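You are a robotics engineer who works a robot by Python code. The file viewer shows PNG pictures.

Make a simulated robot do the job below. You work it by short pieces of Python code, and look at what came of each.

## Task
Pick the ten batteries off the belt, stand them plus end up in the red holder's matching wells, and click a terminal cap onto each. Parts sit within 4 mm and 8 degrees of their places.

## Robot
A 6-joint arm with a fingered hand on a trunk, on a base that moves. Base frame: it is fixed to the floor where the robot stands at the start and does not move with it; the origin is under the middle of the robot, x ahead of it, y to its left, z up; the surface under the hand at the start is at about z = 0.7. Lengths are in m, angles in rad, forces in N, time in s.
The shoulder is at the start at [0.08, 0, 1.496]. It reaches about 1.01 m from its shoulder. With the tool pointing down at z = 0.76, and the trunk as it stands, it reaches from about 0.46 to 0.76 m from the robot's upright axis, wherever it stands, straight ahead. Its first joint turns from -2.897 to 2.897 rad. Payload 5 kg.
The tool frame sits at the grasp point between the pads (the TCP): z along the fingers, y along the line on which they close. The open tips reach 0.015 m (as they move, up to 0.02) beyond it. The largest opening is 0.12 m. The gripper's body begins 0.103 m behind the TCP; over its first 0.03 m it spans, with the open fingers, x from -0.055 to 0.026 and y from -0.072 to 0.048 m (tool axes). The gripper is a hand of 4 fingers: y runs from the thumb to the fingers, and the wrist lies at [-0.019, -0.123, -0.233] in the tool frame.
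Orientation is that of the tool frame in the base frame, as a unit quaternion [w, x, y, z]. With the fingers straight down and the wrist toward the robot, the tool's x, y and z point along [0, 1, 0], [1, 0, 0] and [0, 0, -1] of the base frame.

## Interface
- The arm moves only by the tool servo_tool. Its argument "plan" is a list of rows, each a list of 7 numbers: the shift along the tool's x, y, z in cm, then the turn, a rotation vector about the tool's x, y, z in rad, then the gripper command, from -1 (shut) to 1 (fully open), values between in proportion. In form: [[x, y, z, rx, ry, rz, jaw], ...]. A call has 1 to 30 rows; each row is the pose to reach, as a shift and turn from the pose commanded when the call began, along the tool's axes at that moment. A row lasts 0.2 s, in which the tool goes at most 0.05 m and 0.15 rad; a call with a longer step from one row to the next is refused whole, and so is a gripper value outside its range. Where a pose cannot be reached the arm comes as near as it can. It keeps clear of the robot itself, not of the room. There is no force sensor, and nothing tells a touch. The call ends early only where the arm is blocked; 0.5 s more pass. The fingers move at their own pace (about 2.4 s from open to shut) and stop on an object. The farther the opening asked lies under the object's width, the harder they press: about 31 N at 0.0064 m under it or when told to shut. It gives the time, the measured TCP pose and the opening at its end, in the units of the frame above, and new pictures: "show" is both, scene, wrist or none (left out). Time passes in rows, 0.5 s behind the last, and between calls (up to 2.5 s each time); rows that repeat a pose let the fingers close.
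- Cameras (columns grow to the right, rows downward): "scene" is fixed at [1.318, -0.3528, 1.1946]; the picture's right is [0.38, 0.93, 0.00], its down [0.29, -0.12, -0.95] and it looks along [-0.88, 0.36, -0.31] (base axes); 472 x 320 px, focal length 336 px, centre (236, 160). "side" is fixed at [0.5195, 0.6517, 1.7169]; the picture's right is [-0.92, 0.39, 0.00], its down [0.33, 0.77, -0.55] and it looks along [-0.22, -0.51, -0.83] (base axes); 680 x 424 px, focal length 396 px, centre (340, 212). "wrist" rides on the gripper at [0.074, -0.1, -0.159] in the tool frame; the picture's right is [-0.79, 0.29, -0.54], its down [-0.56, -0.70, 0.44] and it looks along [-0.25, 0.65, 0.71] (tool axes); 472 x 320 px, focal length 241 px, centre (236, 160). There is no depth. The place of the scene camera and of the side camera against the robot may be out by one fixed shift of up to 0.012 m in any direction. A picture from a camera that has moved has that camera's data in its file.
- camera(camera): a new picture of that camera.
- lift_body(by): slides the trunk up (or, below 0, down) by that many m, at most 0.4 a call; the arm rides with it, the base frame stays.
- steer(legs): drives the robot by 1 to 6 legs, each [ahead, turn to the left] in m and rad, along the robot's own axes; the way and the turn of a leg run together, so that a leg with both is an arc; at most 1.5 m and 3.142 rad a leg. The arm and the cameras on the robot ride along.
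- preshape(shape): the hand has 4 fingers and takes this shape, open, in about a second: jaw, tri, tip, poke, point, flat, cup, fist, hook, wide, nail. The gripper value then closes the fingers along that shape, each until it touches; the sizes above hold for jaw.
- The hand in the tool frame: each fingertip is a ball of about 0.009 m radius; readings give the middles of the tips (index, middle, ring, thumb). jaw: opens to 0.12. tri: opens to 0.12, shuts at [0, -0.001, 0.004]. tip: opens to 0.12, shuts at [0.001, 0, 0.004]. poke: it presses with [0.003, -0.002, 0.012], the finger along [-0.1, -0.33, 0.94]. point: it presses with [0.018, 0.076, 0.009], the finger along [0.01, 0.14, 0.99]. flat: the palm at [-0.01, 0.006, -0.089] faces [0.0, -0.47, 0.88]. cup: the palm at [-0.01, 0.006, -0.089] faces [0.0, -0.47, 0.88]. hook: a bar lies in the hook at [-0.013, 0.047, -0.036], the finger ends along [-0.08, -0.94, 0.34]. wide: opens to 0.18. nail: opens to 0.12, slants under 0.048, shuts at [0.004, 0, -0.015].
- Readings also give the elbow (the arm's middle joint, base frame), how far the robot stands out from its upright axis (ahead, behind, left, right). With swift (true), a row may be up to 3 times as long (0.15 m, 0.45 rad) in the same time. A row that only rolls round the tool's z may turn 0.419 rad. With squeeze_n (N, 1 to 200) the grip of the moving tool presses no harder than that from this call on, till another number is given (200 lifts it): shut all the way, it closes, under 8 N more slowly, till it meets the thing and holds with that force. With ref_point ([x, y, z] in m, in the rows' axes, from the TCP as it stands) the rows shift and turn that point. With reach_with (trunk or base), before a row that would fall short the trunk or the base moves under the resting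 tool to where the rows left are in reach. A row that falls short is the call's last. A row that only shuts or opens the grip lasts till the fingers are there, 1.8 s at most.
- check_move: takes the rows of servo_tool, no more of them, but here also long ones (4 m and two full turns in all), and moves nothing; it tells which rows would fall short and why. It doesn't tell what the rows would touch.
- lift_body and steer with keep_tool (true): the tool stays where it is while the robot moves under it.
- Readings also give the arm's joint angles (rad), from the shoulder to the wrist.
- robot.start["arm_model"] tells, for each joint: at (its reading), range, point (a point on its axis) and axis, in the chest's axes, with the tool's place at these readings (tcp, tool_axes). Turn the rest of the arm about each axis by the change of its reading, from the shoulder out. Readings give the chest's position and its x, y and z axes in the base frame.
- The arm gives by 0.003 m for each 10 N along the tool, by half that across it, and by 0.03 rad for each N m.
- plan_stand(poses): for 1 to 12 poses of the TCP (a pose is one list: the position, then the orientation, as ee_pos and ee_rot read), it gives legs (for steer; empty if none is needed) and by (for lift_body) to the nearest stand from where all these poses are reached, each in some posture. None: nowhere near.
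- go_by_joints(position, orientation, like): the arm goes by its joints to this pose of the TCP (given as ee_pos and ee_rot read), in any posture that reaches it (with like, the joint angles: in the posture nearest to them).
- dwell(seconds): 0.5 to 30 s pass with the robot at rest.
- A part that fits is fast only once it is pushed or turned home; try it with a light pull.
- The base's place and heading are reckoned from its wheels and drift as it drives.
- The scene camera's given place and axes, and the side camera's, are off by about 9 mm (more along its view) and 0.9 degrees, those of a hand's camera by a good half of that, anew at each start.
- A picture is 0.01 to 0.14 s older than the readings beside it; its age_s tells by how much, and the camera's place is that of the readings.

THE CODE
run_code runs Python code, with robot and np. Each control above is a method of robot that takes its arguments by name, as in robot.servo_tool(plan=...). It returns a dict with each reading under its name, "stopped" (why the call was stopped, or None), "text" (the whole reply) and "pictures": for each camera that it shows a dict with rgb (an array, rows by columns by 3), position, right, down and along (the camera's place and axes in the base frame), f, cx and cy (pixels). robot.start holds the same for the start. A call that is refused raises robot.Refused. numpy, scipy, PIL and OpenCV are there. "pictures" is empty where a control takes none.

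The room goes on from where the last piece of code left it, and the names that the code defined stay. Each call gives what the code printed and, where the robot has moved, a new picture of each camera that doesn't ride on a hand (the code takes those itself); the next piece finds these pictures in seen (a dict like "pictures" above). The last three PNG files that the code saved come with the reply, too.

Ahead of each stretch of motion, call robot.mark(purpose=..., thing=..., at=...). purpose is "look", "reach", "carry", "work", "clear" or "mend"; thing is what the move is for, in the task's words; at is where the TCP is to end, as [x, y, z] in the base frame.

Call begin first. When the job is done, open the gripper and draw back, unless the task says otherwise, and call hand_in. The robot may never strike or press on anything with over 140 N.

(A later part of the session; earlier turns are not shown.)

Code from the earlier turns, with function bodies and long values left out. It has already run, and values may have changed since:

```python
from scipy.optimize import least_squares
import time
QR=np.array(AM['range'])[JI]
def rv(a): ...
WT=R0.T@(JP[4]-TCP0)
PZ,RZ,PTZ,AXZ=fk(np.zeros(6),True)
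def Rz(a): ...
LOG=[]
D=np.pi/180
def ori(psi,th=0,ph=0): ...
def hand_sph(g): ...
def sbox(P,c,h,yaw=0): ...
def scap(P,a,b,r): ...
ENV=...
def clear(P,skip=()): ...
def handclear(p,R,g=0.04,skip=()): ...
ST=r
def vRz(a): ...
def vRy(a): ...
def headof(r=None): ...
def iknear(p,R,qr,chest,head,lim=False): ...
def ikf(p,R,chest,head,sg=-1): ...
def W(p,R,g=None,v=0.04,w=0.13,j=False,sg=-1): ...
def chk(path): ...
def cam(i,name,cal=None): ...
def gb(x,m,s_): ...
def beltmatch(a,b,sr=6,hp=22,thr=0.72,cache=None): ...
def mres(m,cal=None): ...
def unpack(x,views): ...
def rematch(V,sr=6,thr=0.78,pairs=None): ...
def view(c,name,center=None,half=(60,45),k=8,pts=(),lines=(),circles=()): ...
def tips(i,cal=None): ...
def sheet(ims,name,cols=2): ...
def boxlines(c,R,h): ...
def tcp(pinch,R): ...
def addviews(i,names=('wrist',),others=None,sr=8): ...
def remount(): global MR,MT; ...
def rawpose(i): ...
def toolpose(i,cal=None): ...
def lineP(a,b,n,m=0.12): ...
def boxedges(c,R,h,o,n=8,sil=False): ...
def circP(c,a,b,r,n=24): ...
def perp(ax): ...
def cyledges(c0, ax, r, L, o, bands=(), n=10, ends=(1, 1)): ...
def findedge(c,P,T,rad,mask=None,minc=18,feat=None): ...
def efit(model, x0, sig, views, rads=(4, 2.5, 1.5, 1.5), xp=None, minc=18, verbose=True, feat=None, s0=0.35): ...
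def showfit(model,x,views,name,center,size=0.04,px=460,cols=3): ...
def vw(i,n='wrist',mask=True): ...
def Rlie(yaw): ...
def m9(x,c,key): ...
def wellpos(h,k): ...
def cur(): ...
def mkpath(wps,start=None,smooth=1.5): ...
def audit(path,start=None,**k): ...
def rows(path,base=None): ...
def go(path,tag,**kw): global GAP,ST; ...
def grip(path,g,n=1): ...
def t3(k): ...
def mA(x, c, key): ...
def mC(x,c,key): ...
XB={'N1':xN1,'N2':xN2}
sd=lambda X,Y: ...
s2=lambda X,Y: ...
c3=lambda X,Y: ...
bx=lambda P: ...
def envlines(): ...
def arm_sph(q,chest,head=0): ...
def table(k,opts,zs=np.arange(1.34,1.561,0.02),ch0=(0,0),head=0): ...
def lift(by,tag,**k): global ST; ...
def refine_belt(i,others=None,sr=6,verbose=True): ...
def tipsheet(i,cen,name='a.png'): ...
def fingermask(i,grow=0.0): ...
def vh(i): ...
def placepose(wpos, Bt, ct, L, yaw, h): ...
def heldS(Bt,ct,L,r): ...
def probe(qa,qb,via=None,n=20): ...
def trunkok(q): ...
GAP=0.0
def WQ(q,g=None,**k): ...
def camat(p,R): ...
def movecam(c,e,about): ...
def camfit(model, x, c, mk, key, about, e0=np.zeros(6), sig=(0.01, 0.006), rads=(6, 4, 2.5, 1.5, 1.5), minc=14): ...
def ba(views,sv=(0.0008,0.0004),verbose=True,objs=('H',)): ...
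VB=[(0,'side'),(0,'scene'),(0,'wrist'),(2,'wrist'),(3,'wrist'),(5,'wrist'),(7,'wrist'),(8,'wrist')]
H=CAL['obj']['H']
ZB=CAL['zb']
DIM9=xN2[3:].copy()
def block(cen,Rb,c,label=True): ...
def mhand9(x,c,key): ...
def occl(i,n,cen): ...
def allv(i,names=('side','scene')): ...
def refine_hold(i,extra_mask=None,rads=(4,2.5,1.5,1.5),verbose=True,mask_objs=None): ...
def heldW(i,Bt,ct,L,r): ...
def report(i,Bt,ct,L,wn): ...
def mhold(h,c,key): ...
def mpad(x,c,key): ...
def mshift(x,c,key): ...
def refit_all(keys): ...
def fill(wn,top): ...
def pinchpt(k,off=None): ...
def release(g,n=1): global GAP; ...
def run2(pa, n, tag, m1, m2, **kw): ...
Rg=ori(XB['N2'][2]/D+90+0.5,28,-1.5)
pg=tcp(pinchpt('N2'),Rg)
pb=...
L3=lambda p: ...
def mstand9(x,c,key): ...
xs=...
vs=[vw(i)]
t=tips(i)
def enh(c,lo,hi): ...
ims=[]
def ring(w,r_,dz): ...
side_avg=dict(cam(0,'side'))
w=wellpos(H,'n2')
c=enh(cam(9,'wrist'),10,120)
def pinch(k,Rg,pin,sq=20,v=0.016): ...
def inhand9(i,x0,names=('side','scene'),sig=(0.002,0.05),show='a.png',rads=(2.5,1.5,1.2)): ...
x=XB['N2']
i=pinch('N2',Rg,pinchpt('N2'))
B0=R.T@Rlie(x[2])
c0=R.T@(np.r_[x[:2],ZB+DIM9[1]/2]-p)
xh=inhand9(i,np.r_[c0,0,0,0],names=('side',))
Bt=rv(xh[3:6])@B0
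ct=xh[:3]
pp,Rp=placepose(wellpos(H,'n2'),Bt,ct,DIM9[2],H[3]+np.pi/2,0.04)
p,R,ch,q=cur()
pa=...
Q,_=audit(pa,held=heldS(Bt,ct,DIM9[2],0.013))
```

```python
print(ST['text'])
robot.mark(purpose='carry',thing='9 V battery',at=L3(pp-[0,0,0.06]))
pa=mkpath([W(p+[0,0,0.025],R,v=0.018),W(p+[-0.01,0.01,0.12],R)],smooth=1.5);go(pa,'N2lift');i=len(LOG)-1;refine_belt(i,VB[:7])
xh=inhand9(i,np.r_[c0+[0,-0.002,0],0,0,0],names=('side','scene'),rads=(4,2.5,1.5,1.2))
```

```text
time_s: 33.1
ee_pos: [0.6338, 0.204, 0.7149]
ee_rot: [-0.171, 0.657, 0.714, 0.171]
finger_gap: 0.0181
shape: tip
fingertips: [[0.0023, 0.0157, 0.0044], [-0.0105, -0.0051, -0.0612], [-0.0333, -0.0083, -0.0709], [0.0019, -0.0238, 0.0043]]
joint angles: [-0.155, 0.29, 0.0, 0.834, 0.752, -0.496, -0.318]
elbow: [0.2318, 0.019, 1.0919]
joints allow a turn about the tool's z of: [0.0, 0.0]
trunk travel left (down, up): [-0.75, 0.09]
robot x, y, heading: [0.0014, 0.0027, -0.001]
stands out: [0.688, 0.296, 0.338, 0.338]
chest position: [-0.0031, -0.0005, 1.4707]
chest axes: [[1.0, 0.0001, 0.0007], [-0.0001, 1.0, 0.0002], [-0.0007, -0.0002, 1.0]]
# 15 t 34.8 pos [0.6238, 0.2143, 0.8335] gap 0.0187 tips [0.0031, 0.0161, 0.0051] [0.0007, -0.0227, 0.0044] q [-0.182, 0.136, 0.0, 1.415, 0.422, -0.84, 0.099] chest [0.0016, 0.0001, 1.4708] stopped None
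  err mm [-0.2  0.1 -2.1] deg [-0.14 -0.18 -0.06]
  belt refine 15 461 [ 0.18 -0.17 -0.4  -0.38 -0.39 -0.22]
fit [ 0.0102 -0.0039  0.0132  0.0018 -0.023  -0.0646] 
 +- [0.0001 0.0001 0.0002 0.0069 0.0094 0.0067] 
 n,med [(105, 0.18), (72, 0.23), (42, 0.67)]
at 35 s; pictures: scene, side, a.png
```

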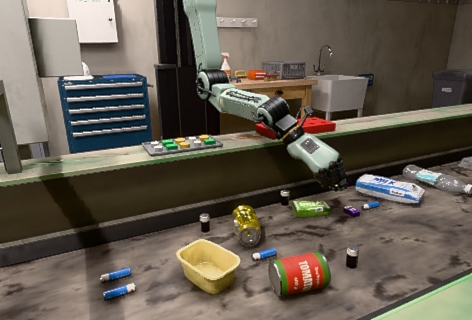

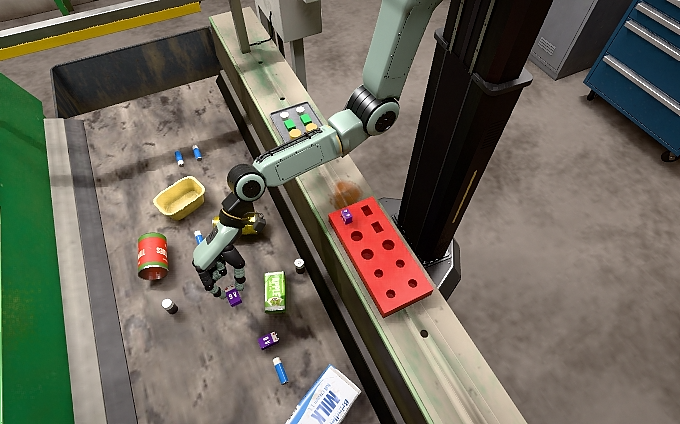

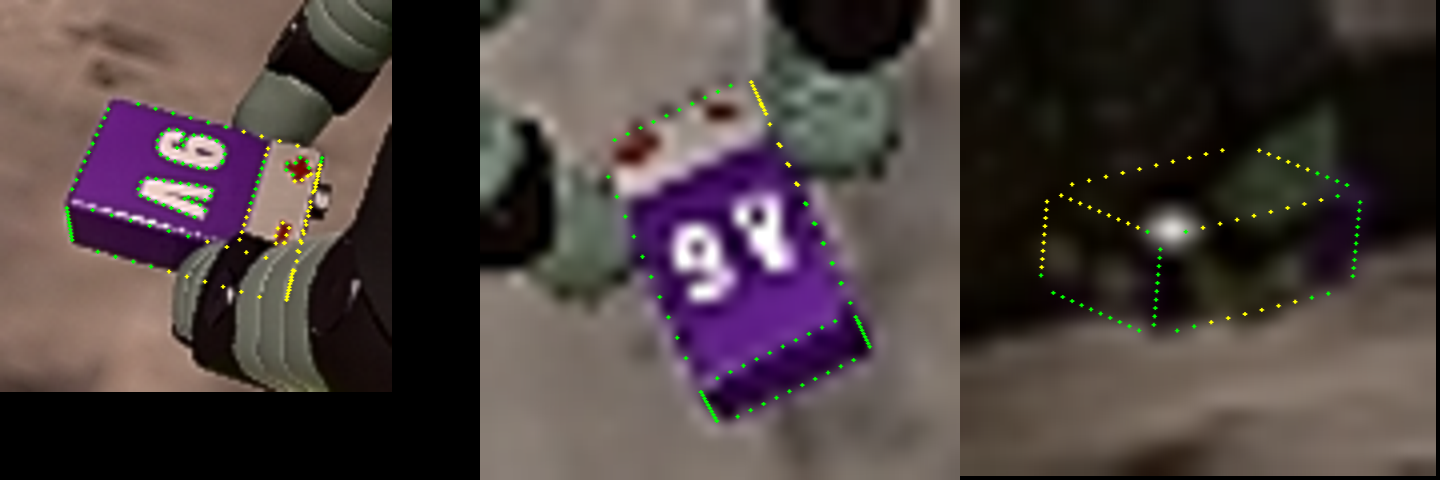

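```python
from scipy.special import comb
def vfk(Q,chest,head):
    Hh=Rz(head);A=Hh@vRz(-Q[:,0]);U=A@vRy(-Q[:,1]);Fm=A@vRy(-(Q[:,1]+Q[:,2]));R=Fm@vRz(-Q[:,3])@vRy(-Q[:,4])@vRz(-Q[:,5])@RZ
    sh=np.array(chest)+Hh@np.array([0.08,0,0]);el=sh+U@np.array([0.0387,0,-0.407]);wr_=el+Fm@np.array([-0.0386,0,-0.34]);p=wr_-R@WT;ua=-U[:,:,2];fa=-Fm[:,:,2]
    C=np.stack([sh+ua*0.28,sh+ua*0.35,el]+[wr_-fa*t for t in(0.27,0.23,0.17,0.11,0.055)],1);rad=np.array([0.055,0.052,0.058,0.052,0.05,0.046,0.046,0.046])
    return p,R,np.concatenate([C,np.broadcast_to(rad[None,:,None],C.shape[:2]+(1,))],2)
def envd2(S,skip=(),belt=True):
    sh=S.shape[:-1];P=S.reshape(-1,4);d=P[:,2]-P[:,3]-ZB if belt else np.full(len(P),9.)
    for k,e in ENV.items():
        if k in skip: continue
        d=np.minimum(d,sbox(P,*e[1:]) if e[0]=='b' else scap(P,*e[1:]))
    return d.reshape(sh)
def planq(qa,qb,g=0.03,held=None,skip=(),want=0.04,n=26,chest=None,init=None):
    chest=cur()[2] if chest is None else chest;head=headof();hs=hand_sph(g);hs=hs[[0,2,4,6,8,9,12,14,16,18,19,21,27,29,31,34,35,36,38,42,43,44,46,47,48,49,50,51,53]]
    if held is not None: hs=np.r_[hs,held]
    t=np.linspace(0,1,n);B=np.array([comb(4,k)*t**k*(1-t)**(4-k) for k in range(5)]).T;sg=np.sign(qa[4])
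    tc=np.array(chest)+Rz(head)@np.array([-0.165,0,-0.7])
    def ev(Q):
        p,R,A=vfk(Q,chest,head);C=np.einsum('nij,kj->nki',R,hs[:,:3])+p[:,None];S=np.concatenate([C,np.broadcast_to(hs[None,:,3:],C.shape[:2]+(1,))],2)
        return p,R,envd2(S,skip),envd2(A,skip,False),sbox(S.reshape(-1,4),tc,[0.1,0.11,0.7],head).reshape(S.shape[:2])
    _,_,h0,a0,t0=ev(np.array([qa,qb]));ramp=lambda e,wn:np.minimum(wn,np.minimum(e[0]+0.15*t[:,None],e[1]+0.15*(1-t[:,None])))
    th,ta,tt=ramp(h0,want),ramp(a0,0.035),ramp(t0,0.04)
    lm=lambda Q:np.minimum(Q-QR[:,0],QR[:,1]-Q);tl=np.minimum(0.1,np.minimum(lm(qa),lm(qb)));t6=min(0.35,abs(qa[4]),abs(qb[4]))
    def QQ(x): return B@np.vstack([qa,x.reshape(3,6),qb])
    def f(x):
        Q=QQ(x);p,R,h,a,tr=ev(Q);hp=lambda v:np.maximum(v,0)
        return np.r_[(np.diff(Q,axis=0)*[1,1,1,0.5,0.5,0.5]).ravel()*1.5,np.diff(p,axis=0).ravel()*8,np.diff(R,axis=0).ravel()*1.0,np.diff(p,2,axis=0).ravel()*15,hp(th-h).max(1)*60,hp(ta-a).max(1)*60,hp(tt-tr).max(1)*40,hp(tl-lm(Q)).ravel()*20,hp(t6-sg*Q[:,4])*6,
            hp(-np.maximum(Q[:,1]+0.23,np.abs(Q[:,0])-1.12))*20]
    x0=np.array([qa+(qb-qa)*s_ for s_ in(0.25,0.5,0.75)]).ravel() if init is None else np.array(init).ravel()
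    so=least_squares(f,x0,max_nfev=40,diff_step=None);return QQ(so.x)
def transfer(pre,post,g=None,held=None,skip=(),v=0.042,w=0.135,smooth=2,start=None,sg=-1,**k):
    # pre, post: lists of W; the way between the last of pre and the first of post is planned
    st=start or cur();ch=st[2];hd=headof();a=pre[-1] if pre else dict(p=st[0],R=st[1]);b=post[0]
    qa=iknear(a['p'],a['R'],st[3],ch,hd);qb=ikf(b['p'],b['R'],ch,hd,sg);Q=planq(qa,qb,g=max(g or GAP,0.022),held=held,skip=skip,chest=ch,**k)
    p,R,_=vfk(Q,ch,hd);ea=a['p']-p[0];eb=b['p']-p[-1];t=np.linspace(0,1,len(Q));g0=GAP
    for w_ in pre: g0=g0 if w_['g'] is None else w_['g']
    mid=[W(p[i]+ea*(1-t[i])+eb*t[i],R[i],None if g is None else g0+(g-g0)*min(1,t[i]*1.6),v=v,w=w) for i in range(1,len(Q)-1)]+[W(b['p'],b['R'],g,v=v,w=w)]
    return mkpath(pre+mid+post[1:],start=st,smooth=smooth)
print(len(hand_sph(0.03)))
Bt=rv(xh[3:6])@B0;ct=xh[:3];hd_=heldS(Bt,ct,DIM9[2],0.013)
pp,Rp=placepose(wellpos(H,'n2'),Bt,ct,DIM9[2],H[3]+np.pi/2,0.035)
t0=time.time();pa=transfer([],[W(pp+[0,0,0.025],Rp),W(pp,Rp,v=0.02)],held=hd_);print(time.time()-t0)
Q,_=audit(pa,held=hd_);ok=chk(pa);print(np.c_[Q[1:].round(2),np.array([a[0] for a in pa]).round(3)])
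```

```text
54
5.917581796646118
rows 20 q end [-1.86 -0.86  2.4  -1.17 -1.11  0.2 ] lim margin [1.   0.29 0.11 1.7  0.79 2.76] min|q6| 0.84 max dq [0.11 0.09 0.1  0.14 0.05 0.03]
  close: {('hand', 'holder'): (0.032, 19)}
  check: every row is in reach
[[-0.2    0.12   1.46   0.38  -0.85   0.11   0.618  0.216  0.837]
 [-0.25   0.08   1.54   0.28  -0.88   0.14   0.604  0.221  0.846]
 [-0.33   0.04   1.65   0.13  -0.93   0.18   0.584  0.23   0.859]
 [-0.41   0.01   1.74  -0.01  -0.98   0.2    0.564  0.238  0.871]
 [-0.5   -0.02   1.82  -0.15  -1.03   0.22   0.543  0.246  0.885]
 [-0.6   -0.06   1.89  -0.29  -1.07   0.23   0.522  0.252  0.9  ]
 [-0.71  -0.09   1.96  -0.42  -1.12   0.24   0.499  0.257  0.917]
 [-0.82  -0.13   2.02  -0.55  -1.16   0.24   0.475  0.261  0.935]
 [-0.93  -0.18   2.08  -0.68  -1.19   0.24   0.449  0.263  0.954]
 [-1.04  -0.23   2.14  -0.79  -1.21   0.22   0.422  0.262  0.972]
 [-1.16  -0.3    2.2   -0.89  -1.22   0.21   0.395  0.259  0.988]
 [-1.27  -0.37   2.25  -0.97  -1.22   0.19   0.368  0.254  1.003]
 [-1.37  -0.45   2.3   -1.04  -1.21   0.17   0.343  0.246  1.014]
 [-1.47  -0.53   2.35  -1.08  -1.19   0.15   0.32   0.237  1.023]
 [-1.57  -0.62   2.39  -1.11  -1.17   0.14   0.299  0.227  1.028]
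 [-1.67  -0.71   2.43  -1.13  -1.15   0.13   0.28   0.215  1.031]
 [-1.77  -0.8    2.46  -1.14  -1.14   0.13   0.263  0.203  1.029]
 [-1.84  -0.85   2.45  -1.15  -1.13   0.15   0.254  0.195  1.02 ]
 [-1.86  -0.86   2.42  -1.16  -1.12   0.18   0.252  0.193  1.008]
 [-1.86  -0.86   2.4   -1.17  -1.11   0.2    0.252  0.193  1.003]]
at 35 s; pictures: scene, side
```

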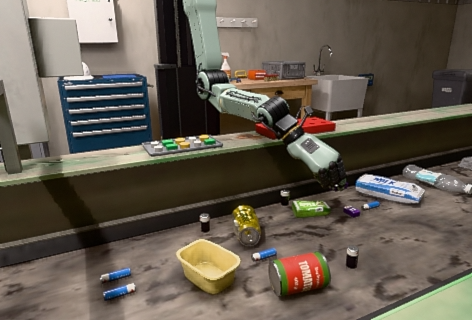

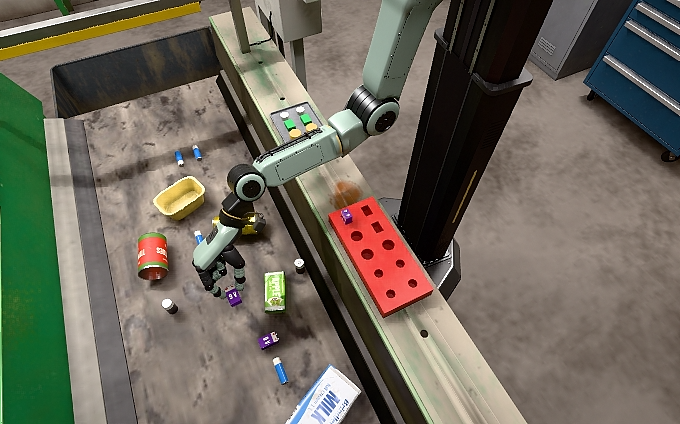

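```python
go(pa,'N2c');i=len(LOG)-1
ob=refine_hold(i,mask_objs=heldW(i,Bt,ct,DIM9[2],0.017));print(efit.sd)
xh=inhand9(i,xh,sig=(0.001,0.03));Bt=rv(xh[3:6])@B0;ct=xh[:3];report(i,Bt,ct,DIM9[2],'n2')
c=cam(i,'wrist');view(c,'b.png',None,k=2,pts=mhold(H,c,i)[0][ob[2]])
```

```text
# 16 t 39.3 pos [0.2526, 0.1932, 1.0048] gap 0.0188 tips [0.0019, 0.0169, 0.0046] [0.0021, -0.0233, 0.0043] q [-1.826, -0.862, 0.0, 2.405, -1.164, -1.072, 0.19] chest [0.0017, -0.0001, 1.4708] stopped None
  err mm [0.8 0.1 1.2] deg [0.28 0.11 0.07]
  camfit 16 [-1.4 -0.2 -0.8  0.1  0.3 -0.3] 283 0.09
[0.0004 0.0008 0.0005 0.0001 0.0001 0.0001]
fit [ 0.011  -0.0032  0.0132  0.0294 -0.0147  0.0218] 
 +- [0.0001 0.0001 0.0001 0.0079 0.0076 0.0069] 
 n,med [(101, 0.29), (83, 0.35), (72, 0.44)]
  bottom-well mm [ 0.03  2.11 35.74] tilt deg [ 0.54 -3.96] yaw -3.66
at 39 s; pictures: scene, side, a.png, b.png
```

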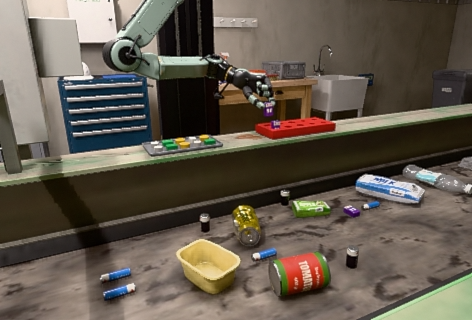

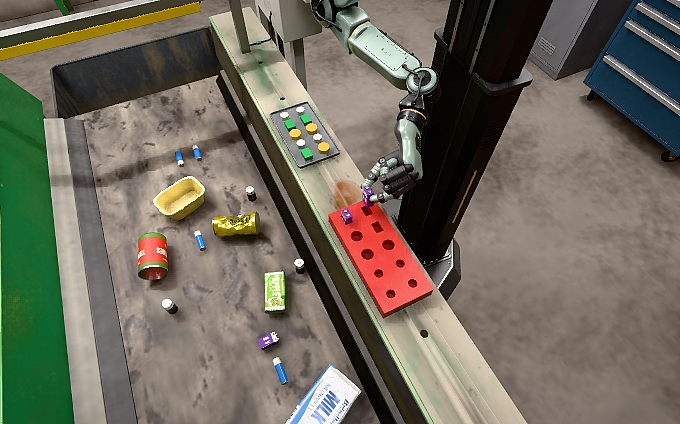

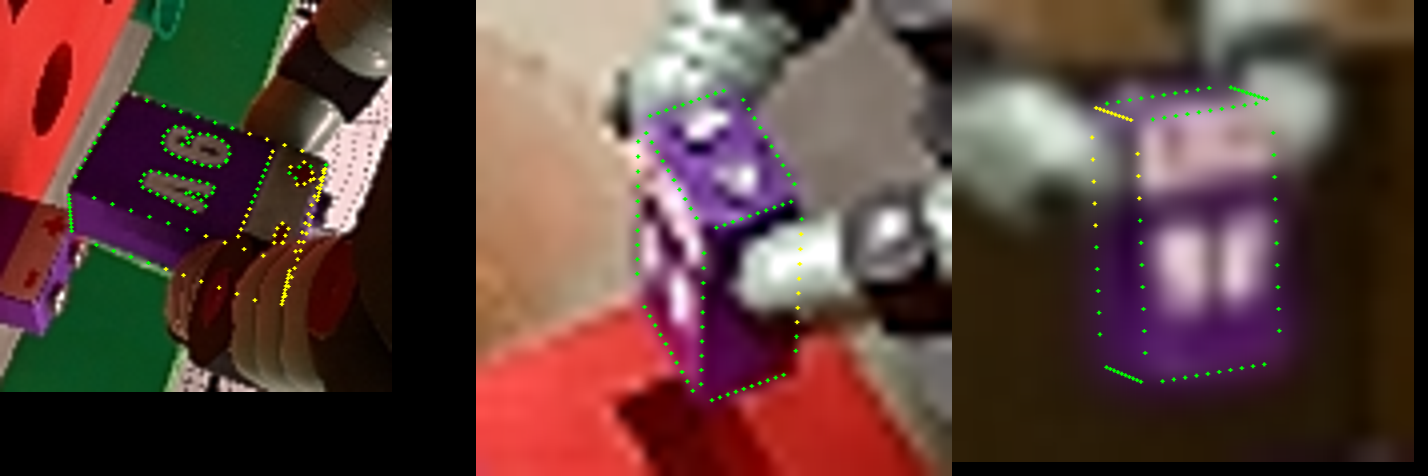

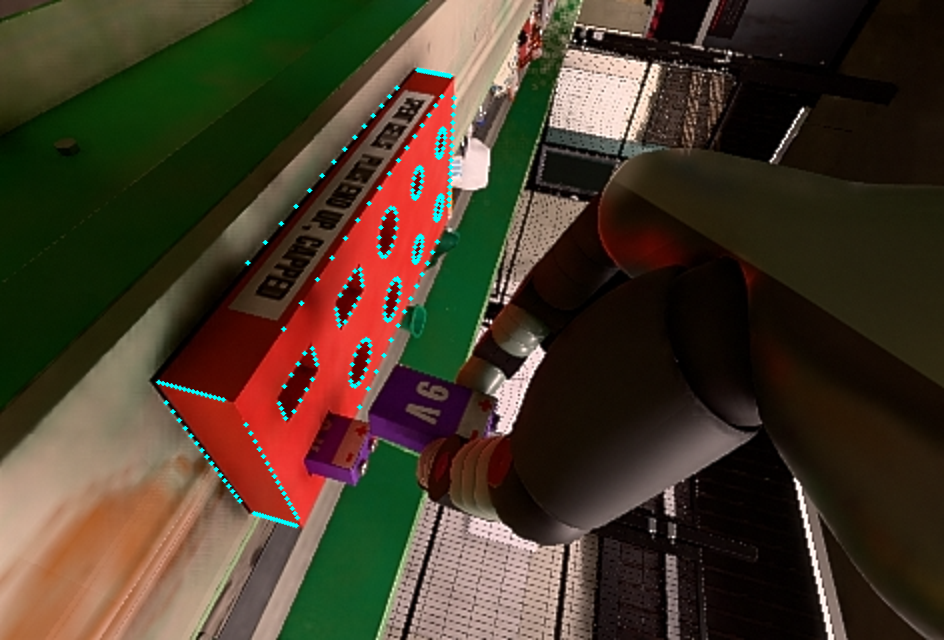

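```python
def down9(wn,h=0.003):
    global xh,Bt,ct
    pp,Rp=placepose(wellpos(H,wn),Bt,ct,DIM9[2],H[3]+np.pi/2,h)
    pa=mkpath([W(pp+[0,0,0.008],Rp,v=0.015,w=0.06),W(pp,Rp,v=0.008)],smooth=1);audit(pa);assert chk(pa)
    go(pa,wn+'near');i=len(LOG)-1;report(i,Bt,ct,DIM9[2],wn)
    ob=refine_hold(i,mask_objs=heldW(i,Bt,ct,DIM9[2],0.017),rads=(2.5,1.5,1.5));print(efit.sd)
    xh=inhand9(i,xh,sig=(0.0006,0.02),rads=(1.5,1.2));Bt=rv(xh[3:6])@B0;ct=xh[:3];return report(i,Bt,ct,DIM9[2],wn)
e=down9('n2')
```

```text
rows 4 q end [-1.74 -0.86  2.33 -1.14 -0.94  0.13] lim margin [1.04 0.29 0.17 1.7  0.95 2.82] min|q6| 0.94 max dq [0.06 0.   0.03 0.02 0.08 0.05]
  close: {('hand', 'holder'): (0.029, 3)}
  check: every row is in reach
# 17 t 40.4 pos [0.2517, 0.1921, 0.9698] gap 0.0188 tips [0.0019, 0.0169, 0.0046] [0.001, -0.024, 0.0047] q [-1.726, -0.859, 0.0, 2.327, -1.136, -0.922, 0.12] chest [0.0015, -0.0, 1.4708] stopped None
  err mm [-0.3 -0.7 -1.4] deg [-0.01  0.11 -0.24]
  bottom-well mm [-0.38 -0.72  1.62] tilt deg [0.11 0.01] yaw -0.24
  camfit 17 [-0.8 -0.2 -1.3  0.2 -0.6 -0.8] 204 0.11
[0.0005 0.0008 0.0005 0.0001 0.0001 0.0001]
fit [ 0.0104 -0.0028  0.0141  0.0205 -0.0305  0.0245] 
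 +- [0.0001 0.0001 0.0002 0.007  0.0074 0.0064] 
 n,med [(105, 0.28), (82, 0.54), (72, 0.68)]
  bottom-well mm [0.96 0.6  2.48] tilt deg [-0.77 -0.45] yaw 0.22
at 40 s; pictures: scene, side, a.png
```

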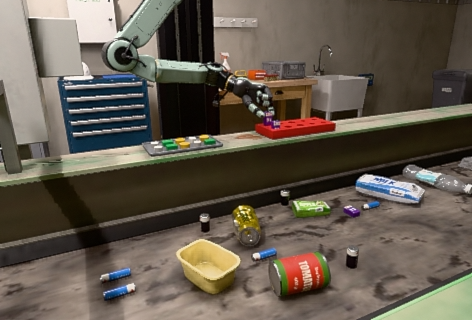

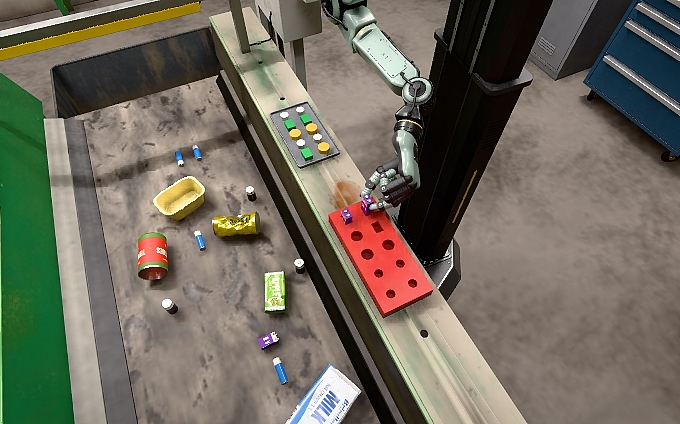

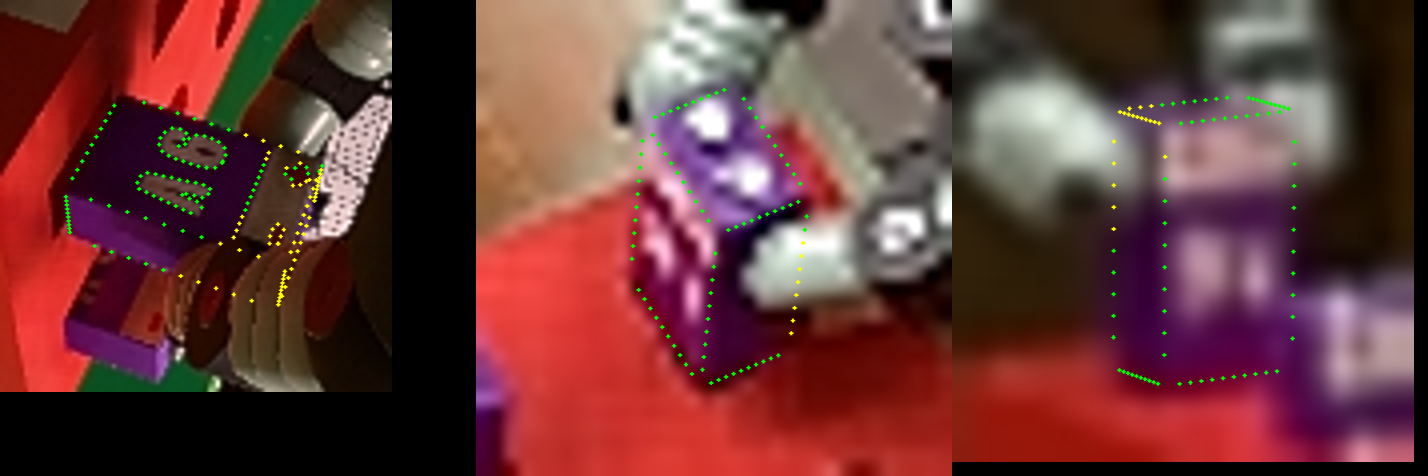

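```python
for k in(16,17):
    x=efit(mhand9,xh,[0.002]*3+[0.05]*3,[vh(k)],rads=(1.5,1.2,1.2),minc=10,verbose=False);print(k,x)
vs=allv(16)+allv(17);x=efit(mhand9,xh,[0.002]*3+[0.05]*3,vs,rads=(1.5,1.2,1.2),minc=10);report(17,rv(x[3:6])@B0,x[:3],DIM9[2],'n2')
f=np.mean([LOG[k]['r']['fingertips'] for k in(14,15,16,17)],0);print((f[0]+f[3])/2)
f=np.mean([LOG[k]['r']['fingertips'] for k in(6,7,8,11)],0);print((f[0]+f[3])/2)
xj=x
```

```text
16 [ 0.0112 -0.0039  0.0123  0.0453  0.0043  0.0287]
17 [ 0.0106 -0.0034  0.0131  0.0216  0.0022  0.0087]
fit [ 0.0108 -0.003   0.0137  0.0245 -0.0182  0.0228] 
 +- [0.0001 0.0001 0.0001 0.0055 0.0057 0.005 ] 
 n,med [(101, 0.35), (83, 0.37), (74, 0.44), (105, 0.25), (82, 0.66), (71, 0.66)]
  bottom-well mm [0.12 0.27 2.4 ] tilt deg [-0.07 -0.23] yaw 0.05
[ 0.0019 -0.0035  0.0046]
[ 0.0014 -0.0014  0.0041]
at 40 s; pictures: none, as the robot has not moved
```

```python
xh=xj;Bt=rv(xh[3:6])@B0;ct=xh[:3]
def insert(wn,L,yaw,depth=0.0205,tag=''):
    pp,Rp=placepose(wellpos(H,wn),Bt,ct,L,yaw,0.001)
    pa=mkpath([W(pp,Rp,v=0.003,w=0.03),W(pp-[0,0,depth+0.001],Rp,v=0.007)],smooth=1);audit(pa);assert chk(pa)
    go(pa,wn+'in');i=len(LOG)-1;report(i,Bt,ct,L,wn);return i
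i=insert('n2',DIM9[2],H[3]+np.pi/2)
showfit(mhand9,xh,allv(i),'a.png',wellpos(H,'n2')+[0,0,0.008],px=520);
fill('n2',0.027)
ZS2=np.arange(1.34,1.50,0.01)
table('N3',[(-85,t) for t in(5,10,15,20)]+[(95,-20),(95,-30)],zs=ZS2)
```

```text
rows 5 q end [-1.75 -0.84  2.26 -1.17 -0.92  0.19] lim margin [1.11 0.29 0.24 1.69 1.06 2.82] min|q6| 0.92 max dq [0.02 0.   0.02 0.01 0.02 0.02]
  close: {('hand', 'holder'): (0.006, 4)}
  check: every row is in reach
# 18 t 41.7 pos [0.2526, 0.193, 0.9484] gap 0.0188 tips [0.0019, 0.0169, 0.0046] [0.001, -0.024, 0.0047] q [-1.724, -0.841, 0.0, 2.257, -1.169, -0.902, 0.171] chest [0.0014, -0.0, 1.4708] stopped None
  err mm [ 1.  -0.2  0.1] deg [-0.17 -0.25  0.02]
  bottom-well mm [  1.15  -0.4  -20.4 ] tilt deg [-0.24  0.18] yaw 0.01
N3 (-85, 5) ('N3', np.float64(0.007)) 1.34:c17,q6=1.73,q5=-0.5,q7=2.3 | 1.36:c44,q6=1.62,q5=-0.5,q7=2.4 | 1.37:c68,q6=1.52,q5=-0.5,q7=2.4
N3 (-85, 10) ('apple', np.float64(0.006)) 1.35:c10,q6=1.69,q5=-0.6,q7=2.4 | 1.37:c32,q6=1.60,q5=-0.6,q7=2.4 | 1.38:c45,q6=1.54,q5=-0.6,q7=2.5
N3 (-85, 15) ('apple', np.float64(0.001)) 1.37:c12,q6=1.61,q5=-0.6,q7=2.5 | 1.39:c31,q6=1.51,q5=-0.6,q7=2.6 | 1.40:c48,q6=1.41,q5=-0.6,q7=2.6
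N3 (-85, 20) ('apple', np.float64(-0.003)) 1.39:c10,q6=1.51,q5=-0.7,q7=2.6 | 1.40:c21,q6=1.46,q5=-0.7,q7=2.7
N3 (95, -20) ('N3', np.float64(0.007)) 1.41:c7,q6=0.98,q5=0.6,q7=-1.6 | 1.48:c40,q6=0.77,q5=0.8,q7=-1.8 | 1.49:c47,q6=0.73,q5=0.8,q7=-1.9
N3 (95, -30) ('N3', np.float64(0.007)) 1.47:c6,q6=0.65,q5=0.8,q7=-1.9 | 1.48:c10,q6=0.62,q5=0.8,q7=-1.9 | 1.49:c14,q6=0.59,q5=0.9,q7=-2.0
at 42 s; pictures: scene, side, a.png
```

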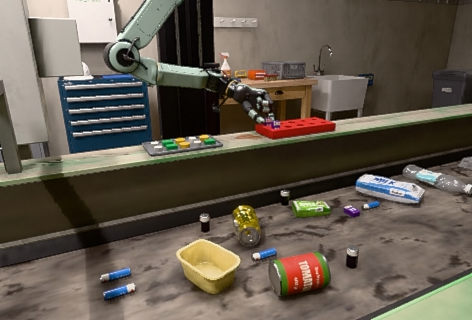

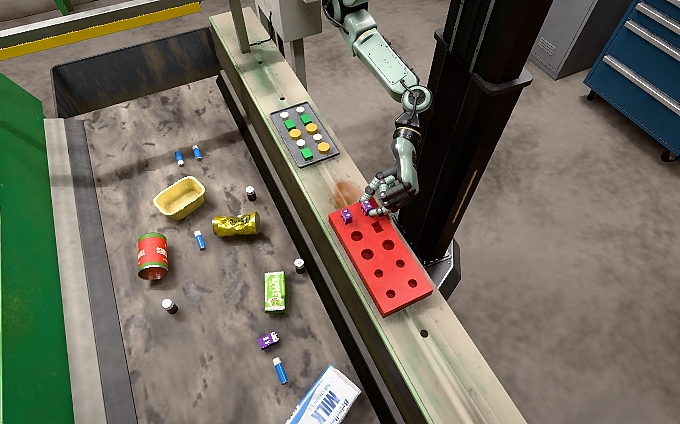

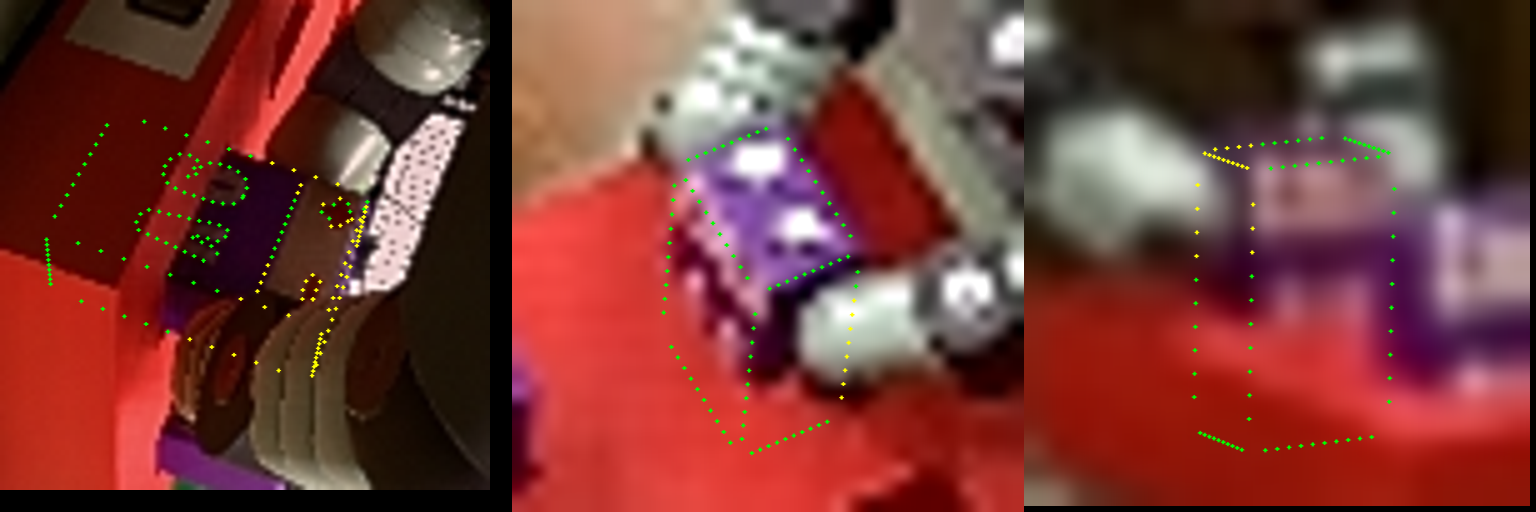

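```python
def placeeval(wn,th,psis,hp,g=0.026,chz=None,ph=0):
    ch=cur()[2].copy();ch[2]=chz or ch[2];hd=headof()
    for psi in psis:
        R=ori(psi,th,ph);p=tcp(wellpos(H,wn)+[0,0,hp],R);o=[]
        hs=hand_sph(g);hs=np.c_[hs[:,:3]@R.T+p,hs[:,3]];c=clear(hs,('bat_'+wn,));c['holder']=min(c['holder'],9);cb={k:v for k,v in c.items() if k.startswith('bat')};kb=min(cb,key=cb.get)
        for dz in(0,0.08):
            q=ikf(p+[0,0,dz],R,ch,hd)
            if q is None: o.append(None);continue
            o.append((q.round(2).tolist(),'lim',round(float(np.minimum(q-QR[:,0],QR[:,1]-q).min()),2),'trunk',round(float(trunkok(q)),2),'arm',round(float(min(clear(arm_sph(q,ch,hd)).values())),3)))
        print(wn,th,psi,'holder',round(c['holder'],3),'ledge',round(c['ledge'],3),kb,round(cb[kb],3),o[0],o[1] and o[1][1:5])
placeeval('a2',-70,(70,85,100,115,130),0.02);placeeval('a4',-80,(70,85,100,115,130),0.02)
PINH={'A':0.0118,'N':0.0124}
def pinchpt(k,off=None):
    x=XB[k]
    if k[0]=='C': return np.array([x[0],x[1],ZB+(off or 0.038)])
    b=np.array([np.cos(x[2]),np.sin(x[2]),0]);return np.array([x[0],x[1],ZB+PINH[k[0]]])+b*(off if off is not None else 0.0125 if k[0]=='N' else 0.010)
Rg=ori(XB['A3'][2]/D+90+0.5,20,-1.5);pg=tcp(pinchpt('A3'),Rg);p,R,ch,q=cur()
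pa=release(0.033)+mkpath([W(p+[0,0,0.045],R,v=0.025)],smooth=1)
pb=transfer([],[W(pg+[0,0,0.09],Rg),W(pg+[0,0,0.03],Rg,v=0.03)],g=0.032,start=(pa[-1][0],R,ch,q),skip=('A3',))
Q,_=audit(pa+pb,skip=('A3',));chk(pa+pb);print(np.c_[Q[1:].round(2),np.array([a[0] for a in pa+pb]).round(3)][::2]);print(handclear(pg,Rg,0.032,('A3',)))
```

```text
a2 -70 70 holder 0.011 ledge 0.041 bat_n1 0.114 ([-1.65, -0.18, 1.82, -1.27, -1.35, 0.07], 'lim', 0.66, 'trunk', 0.6, 'arm', 0.133) ('lim', 0.52, 'trunk', 0.6)
a2 -70 85 holder 0.011 ledge 0.041 bat_n2 0.11 ([-1.59, -0.33, 1.95, -1.22, -1.04, -0.01], 'lim', 0.62, 'trunk', 0.54, 'arm', 0.139) ('lim', 0.39, 'trunk', 0.54)
a2 -70 100 holder 0.011 ledge 0.041 bat_n2 0.079 ([-1.41, -0.46, 2.03, -1.08, -0.62, -0.19], 'lim', 0.53, 'trunk', 0.36, 'arm', 0.119) ('lim', 0.3, 'trunk', 0.36)
a2 -70 115 holder 0.011 ledge 0.018 bat_n2 0.047 ([-1.08, -0.53, 2.07, 0.12, -0.25, -1.48], 'lim', 0.5, 'trunk', 0.03, 'arm', 0.088) ('lim', 0.26, 'trunk', 0.03)
a2 -70 130 holder -0.013 ledge 0.01 bat_n2 0.012 ([-0.71, -0.5, 2.05, 1.16, -0.7, -2.61], 'lim', 0.39, 'trunk', -0.23, 'arm', 0.07) ('lim', 0.28, 'trunk', -0.23)
a4 -80 70 holder 0.012 ledge 0.039 bat_n1 0.166 ([-1.68, -0.03, 1.56, -1.44, -1.37, 0.12], 'lim', 0.64, 'trunk', 0.63, 'arm', 0.13) ('lim', 0.6, 'trunk', 0.63)
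a4 -80 85 holder 0.012 ledge 0.039 bat_n2 0.151 ([-1.64, -0.19, 1.72, -1.43, -1.08, 0.08], 'lim', 0.84, 'trunk', 0.59, 'arm', 0.128) ('lim', 0.6, 'trunk', 0.59)
a4 -80 100 holder 0.012 ledge 0.033 bat_n2 0.103 ([-1.51, -0.33, 1.83, -1.43, -0.69, 0.04], 'lim', 0.73, 'trunk', 0.46, 'arm', 0.105) ('lim', 0.49, 'trunk', 0.46)
a4 -80 115 holder 0.012 ledge -0.006 bat_n2 0.052 ([-1.26, -0.42, 1.9, -1.33, -0.17, -0.11], 'lim', 0.67, 'trunk', 0.21, 'arm', 0.069) ('lim', 0.42, 'trunk', 0.21)
a4 -80 130 holder -0.03 ledge -0.023 bat_n2 0.006 ([-0.92, -0.43, 1.9, 1.46, -0.43, -2.98], 'lim', 0.03, 'trunk', -0.13, 'arm', 0.029) ('lim', 0.42, 'trunk', -0.13)
rows 29 q end [ 0.3   0.4   0.81  0.75 -0.78 -0.68] lim margin [1.12 0.28 0.16 1.69 0.62 2.03] min|q6| 0.78 max dq [0.15 0.12 0.12 0.18 0.12 0.16]
  close: {('hand', 'holder'): (0.006, 0), ('hand', 'tub'): (0.022, 28), ('hand', 'can'): (0.006, 28), ('hand', 'tom'): (0.033, 28), ('hand', 'bat_n2'): (0.0, 0)}
  check: every row is in reach
[[-1.74  -0.84   2.26  -1.17  -0.92   0.18   0.253  0.192  0.948]
 [-1.74  -0.86   2.36  -1.11  -0.95   0.08   0.253  0.192  0.982]
 [-1.72  -0.84   2.4   -1.07  -1.     0.     0.257  0.194  0.995]
 [-1.6   -0.65   2.4   -0.95  -1.21  -0.29   0.283  0.206  1.   ]
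 [-1.35  -0.42   2.33  -0.83  -1.37  -0.5    0.331  0.218  0.996]
 [-1.05  -0.25   2.21  -0.69  -1.37  -0.57   0.404  0.212  0.978]
 [-0.76  -0.16   2.1   -0.52  -1.29  -0.6    0.474  0.182  0.949]
 [-0.48  -0.11   1.98  -0.29  -1.17  -0.68   0.53   0.137  0.911]
 [-0.18  -0.05   1.83   0.05  -1.04  -0.82   0.574  0.085  0.873]
 [ 0.05   0.01   1.67   0.38  -0.97  -0.96   0.609  0.042  0.849]
 [ 0.19   0.1    1.49   0.59  -0.95  -0.95   0.638  0.009  0.835]
 [ 0.25   0.2    1.33   0.66  -0.95  -0.81   0.659 -0.015  0.823]
 [ 0.29   0.29   1.18   0.64  -0.96  -0.6    0.674 -0.034  0.811]
 [ 0.3    0.36   0.97   0.68  -0.87  -0.58   0.68  -0.042  0.775]
 [ 0.3    0.4    0.81   0.75  -0.78  -0.68   0.68  -0.042  0.746]]
('can', np.float64(0.004), np.float64(0.704))
at 42 s; pictures: scene, side
```

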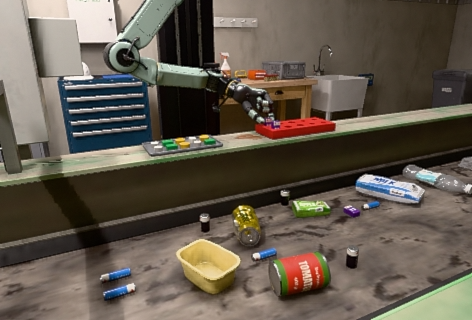

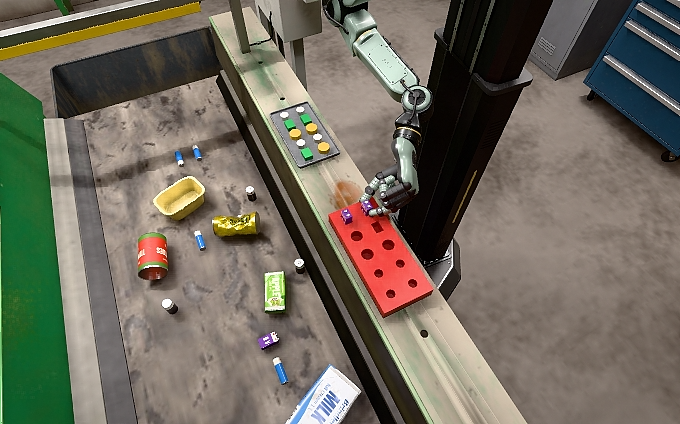

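```python
pb=transfer([],[W(pg+[0,0,0.10],Rg),W(pg+[0,0,0.06],Rg,v=0.03)],g=0.032,start=(pa[-1][0],R,ch,q),skip=('A3',));audit(pb,skip=('A3',),start=(pa[-1][0],R,ch,q))
robot.mark(purpose='clear',thing='9 V battery',at=L3(pa[-1][0]));go(pa,'N2out');i=len(LOG)-1;ob=refine_hold(i)
def stand9(wn,idx,top=0.0238,show='a.png'):
    w=wellpos(H,wn);vs=sum([[vh(i),vw(i,'side'),vw(i,'scene')] for i in idx],[])
    xs=efit(mstand9,[w[0],w[1],w[2]+top,0,0,H[3]+np.pi/2],[0.001,0.001,0.002,0.03,0.03,0.03],vs,rads=(2.5,1.5,1.2),minc=10,verbose=False);print(wn,'top-well mm',((xs[:3]-w)*1000).round(1),'tilt',(xs[3:5]/D).round(1),'yaw',round((xs[5]-H[3])/D-90,1))
    if show: showfit(mstand9,xs,vs,show,w+[0,0,0.01],px=400)
    return xs
stand9('n2',[i])
robot.mark(purpose='reach',thing='blue cell',at=L3(pg));go(pb,'A3a');i=len(LOG)-1;refine_belt(i,VB[:7])
vs=[vw(0),vw(2),vw(3),vh(i),vw(0,'side')];x=efit(mA,XB['A3'],[0.002,0.002,0.05,0.001,0.002,0.002],vs,rads=(2.5,1.5,1.5));print(XB['A3'])
t=tips(i);P,T,K=mA(x,cam(i,'wrist'),i);view(cam(i,'wrist'),'b.png',None,k=3,pts=P[K],circles=[(a,0.009) for a in t])
```

```text
rows 22 q end [ 0.3   0.36  0.98  0.67 -0.87 -0.57] lim margin [1.14 0.3  0.17 1.77 0.57 2.43] min|q6| 0.87 max dq [0.15 0.09 0.15 0.14 0.09 0.13]
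  close: {('hand', 'can'): (0.018, 21), ('hand', 'bat_n2'): (0.029, 0)}
# 19 t 43.8 pos [0.2521, 0.1923, 0.9925] gap 0.0336 tips [0.0003, 0.0255, 0.0049] [-0.0002, -0.0267, 0.0026] q [-1.721, -0.869, 0.0, 2.398, -1.089, -0.949, 0.04] chest [0.0014, -0.0, 1.4708] stopped None
  err mm [-0.3  0.2 -0.2] deg [-0.03  0.12 -0.02]
  camfit 19 [-0.7 -0.6 -1.1  0.7 -0.4 -0.9] 252 0.12
n2 top-well mm [-0.6  0.3 23.4] tilt [-0.5  0. ] yaw 0.8
# 20 t 48.7 pos [0.6811, -0.0432, 0.7764] gap 0.0336 tips [0.0003, 0.0255, 0.0049] [-0.0002, -0.0267, 0.0026] q [0.302, 0.367, 0.0, 0.96, 0.681, -0.871, -0.586] chest [0.0014, -0.0001, 1.4708] stopped None
  err mm [ 1.3 -0.7  0.4] deg [ 0.05 -0.14  0.2 ]
  belt refine 20 296 [-0.31  0.01 -0.22  0.23 -0.17 -0.03]
fit [ 0.6793 -0.0302 -1.5009  0.0088  0.0612  0.0459] 
 +- [0.0001 0.0001 0.0039 0.0001 0.0002 0.0002] 
 n,med [(47, 0.15), (49, 0.37), (26, 0.21), (23, 0.23), (56, 0.17)]
[ 0.679  -0.0299 -1.5129  0.0088  0.0611  0.0458]
at 49 s; pictures: scene, side, a.png, b.png
```

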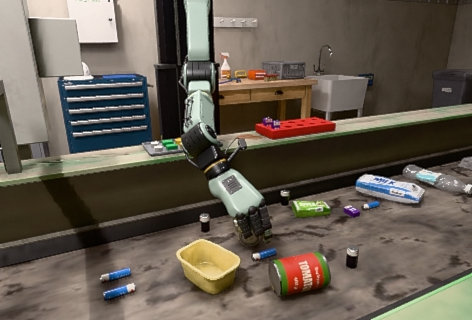

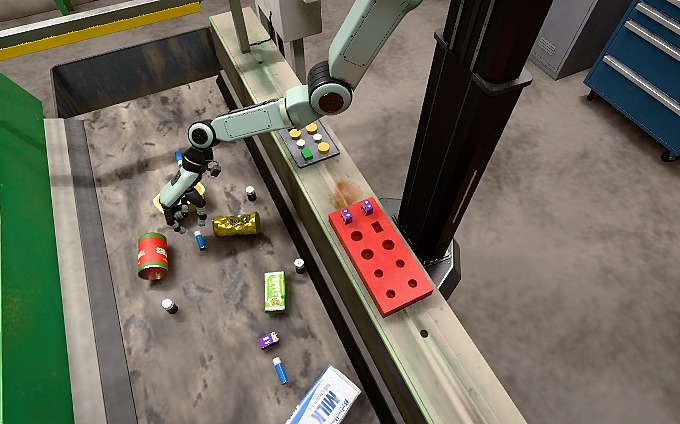

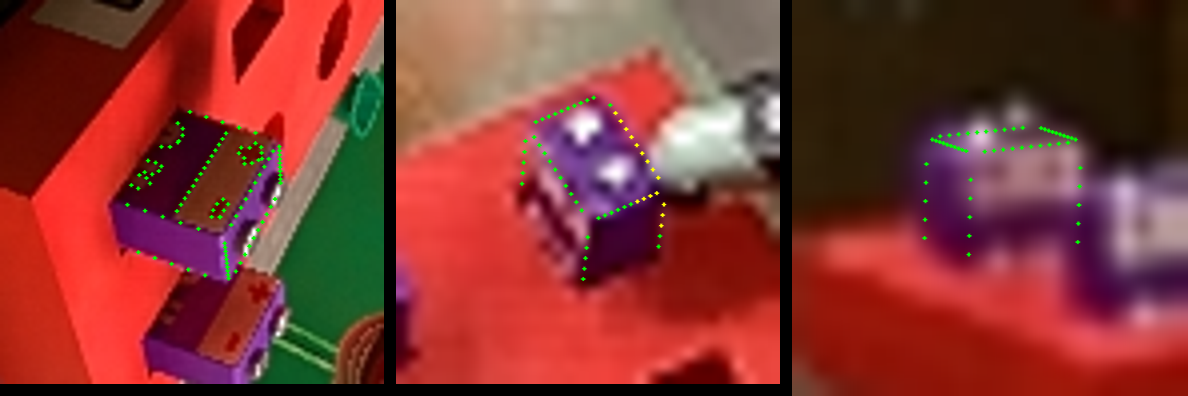

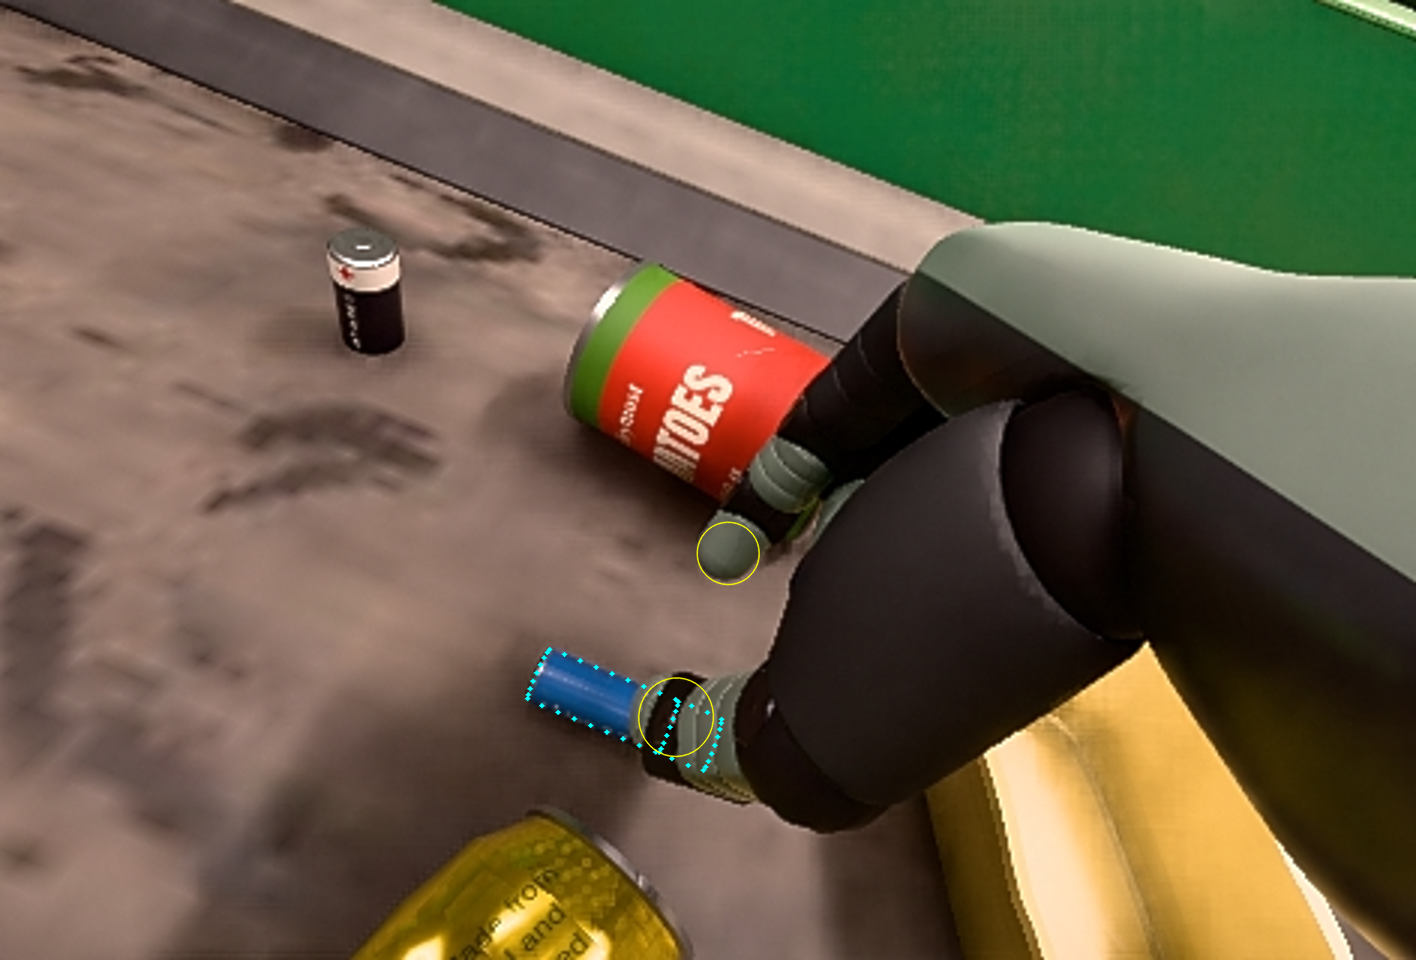

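```python
XB['A3']=x;DIMA=x[3:].copy()
for k in('A1','A2','A4'): XB[k][3:]=DIMA
PINH['A']=0.0112
Rg=ori(x[2]/D+90+0.5,20,-1.5);pg=tcp(pinchpt('A3'),Rg)
pa=mkpath([W(pg+[0,0,0.01],Rg,v=0.02),W(pg,Rg,v=0.008)],smooth=1);audit(pa,skip=('A3',));assert chk(pa)
go(pa,'A3down');i=len(LOG)-1;refine_belt(i,VB[:7]);print('tips z over belt',[round((t[2]-ZB)*1000,1) for t in tips(i)],(toolpose(i)[0]-pg)*1000,ST['chest axes'])
tipsheet(i,pinchpt('A3'))
```

```text
rows 5 q end [ 0.3   0.5   0.52  0.9  -0.67 -0.9 ] lim margin [2.56 1.53 0.49 1.96 1.16 2.1 ] min|q6| 0.67 max dq [0.   0.04 0.14 0.07 0.06 0.1 ]
  close: {('hand', 'tub'): (0.009, 4), ('hand', 'can'): (0.004, 3), ('hand', 'tom'): (0.022, 4)}
  check: every row is in reach
# 21 t 50.3 pos [0.681, -0.0417, 0.7163] gap 0.0308 tips [0.0012, 0.026, 0.0052] [0.0012, -0.0267, 0.0037] q [0.302, 0.513, 0.0, 0.51, 0.904, -0.663, -0.899] chest [-0.0012, -0.0, 1.471] stopped None
  err mm [-0.2  0.6  1.5] deg [ 0.05  0.07 -0.1 ]
  belt refine 21 236 [ 0.17 -0.3  -0.18  0.27 -0.19  0.25]
tips z over belt [np.float64(12.6), np.float64(12.7)] [0.1111 0.422  1.7282] [[1.0, 0.0, 0.0008], [0.0, 1.0, 0.0], [-0.0008, 0.0, 1.0]]
at 50 s; pictures: scene, side, a.png
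```

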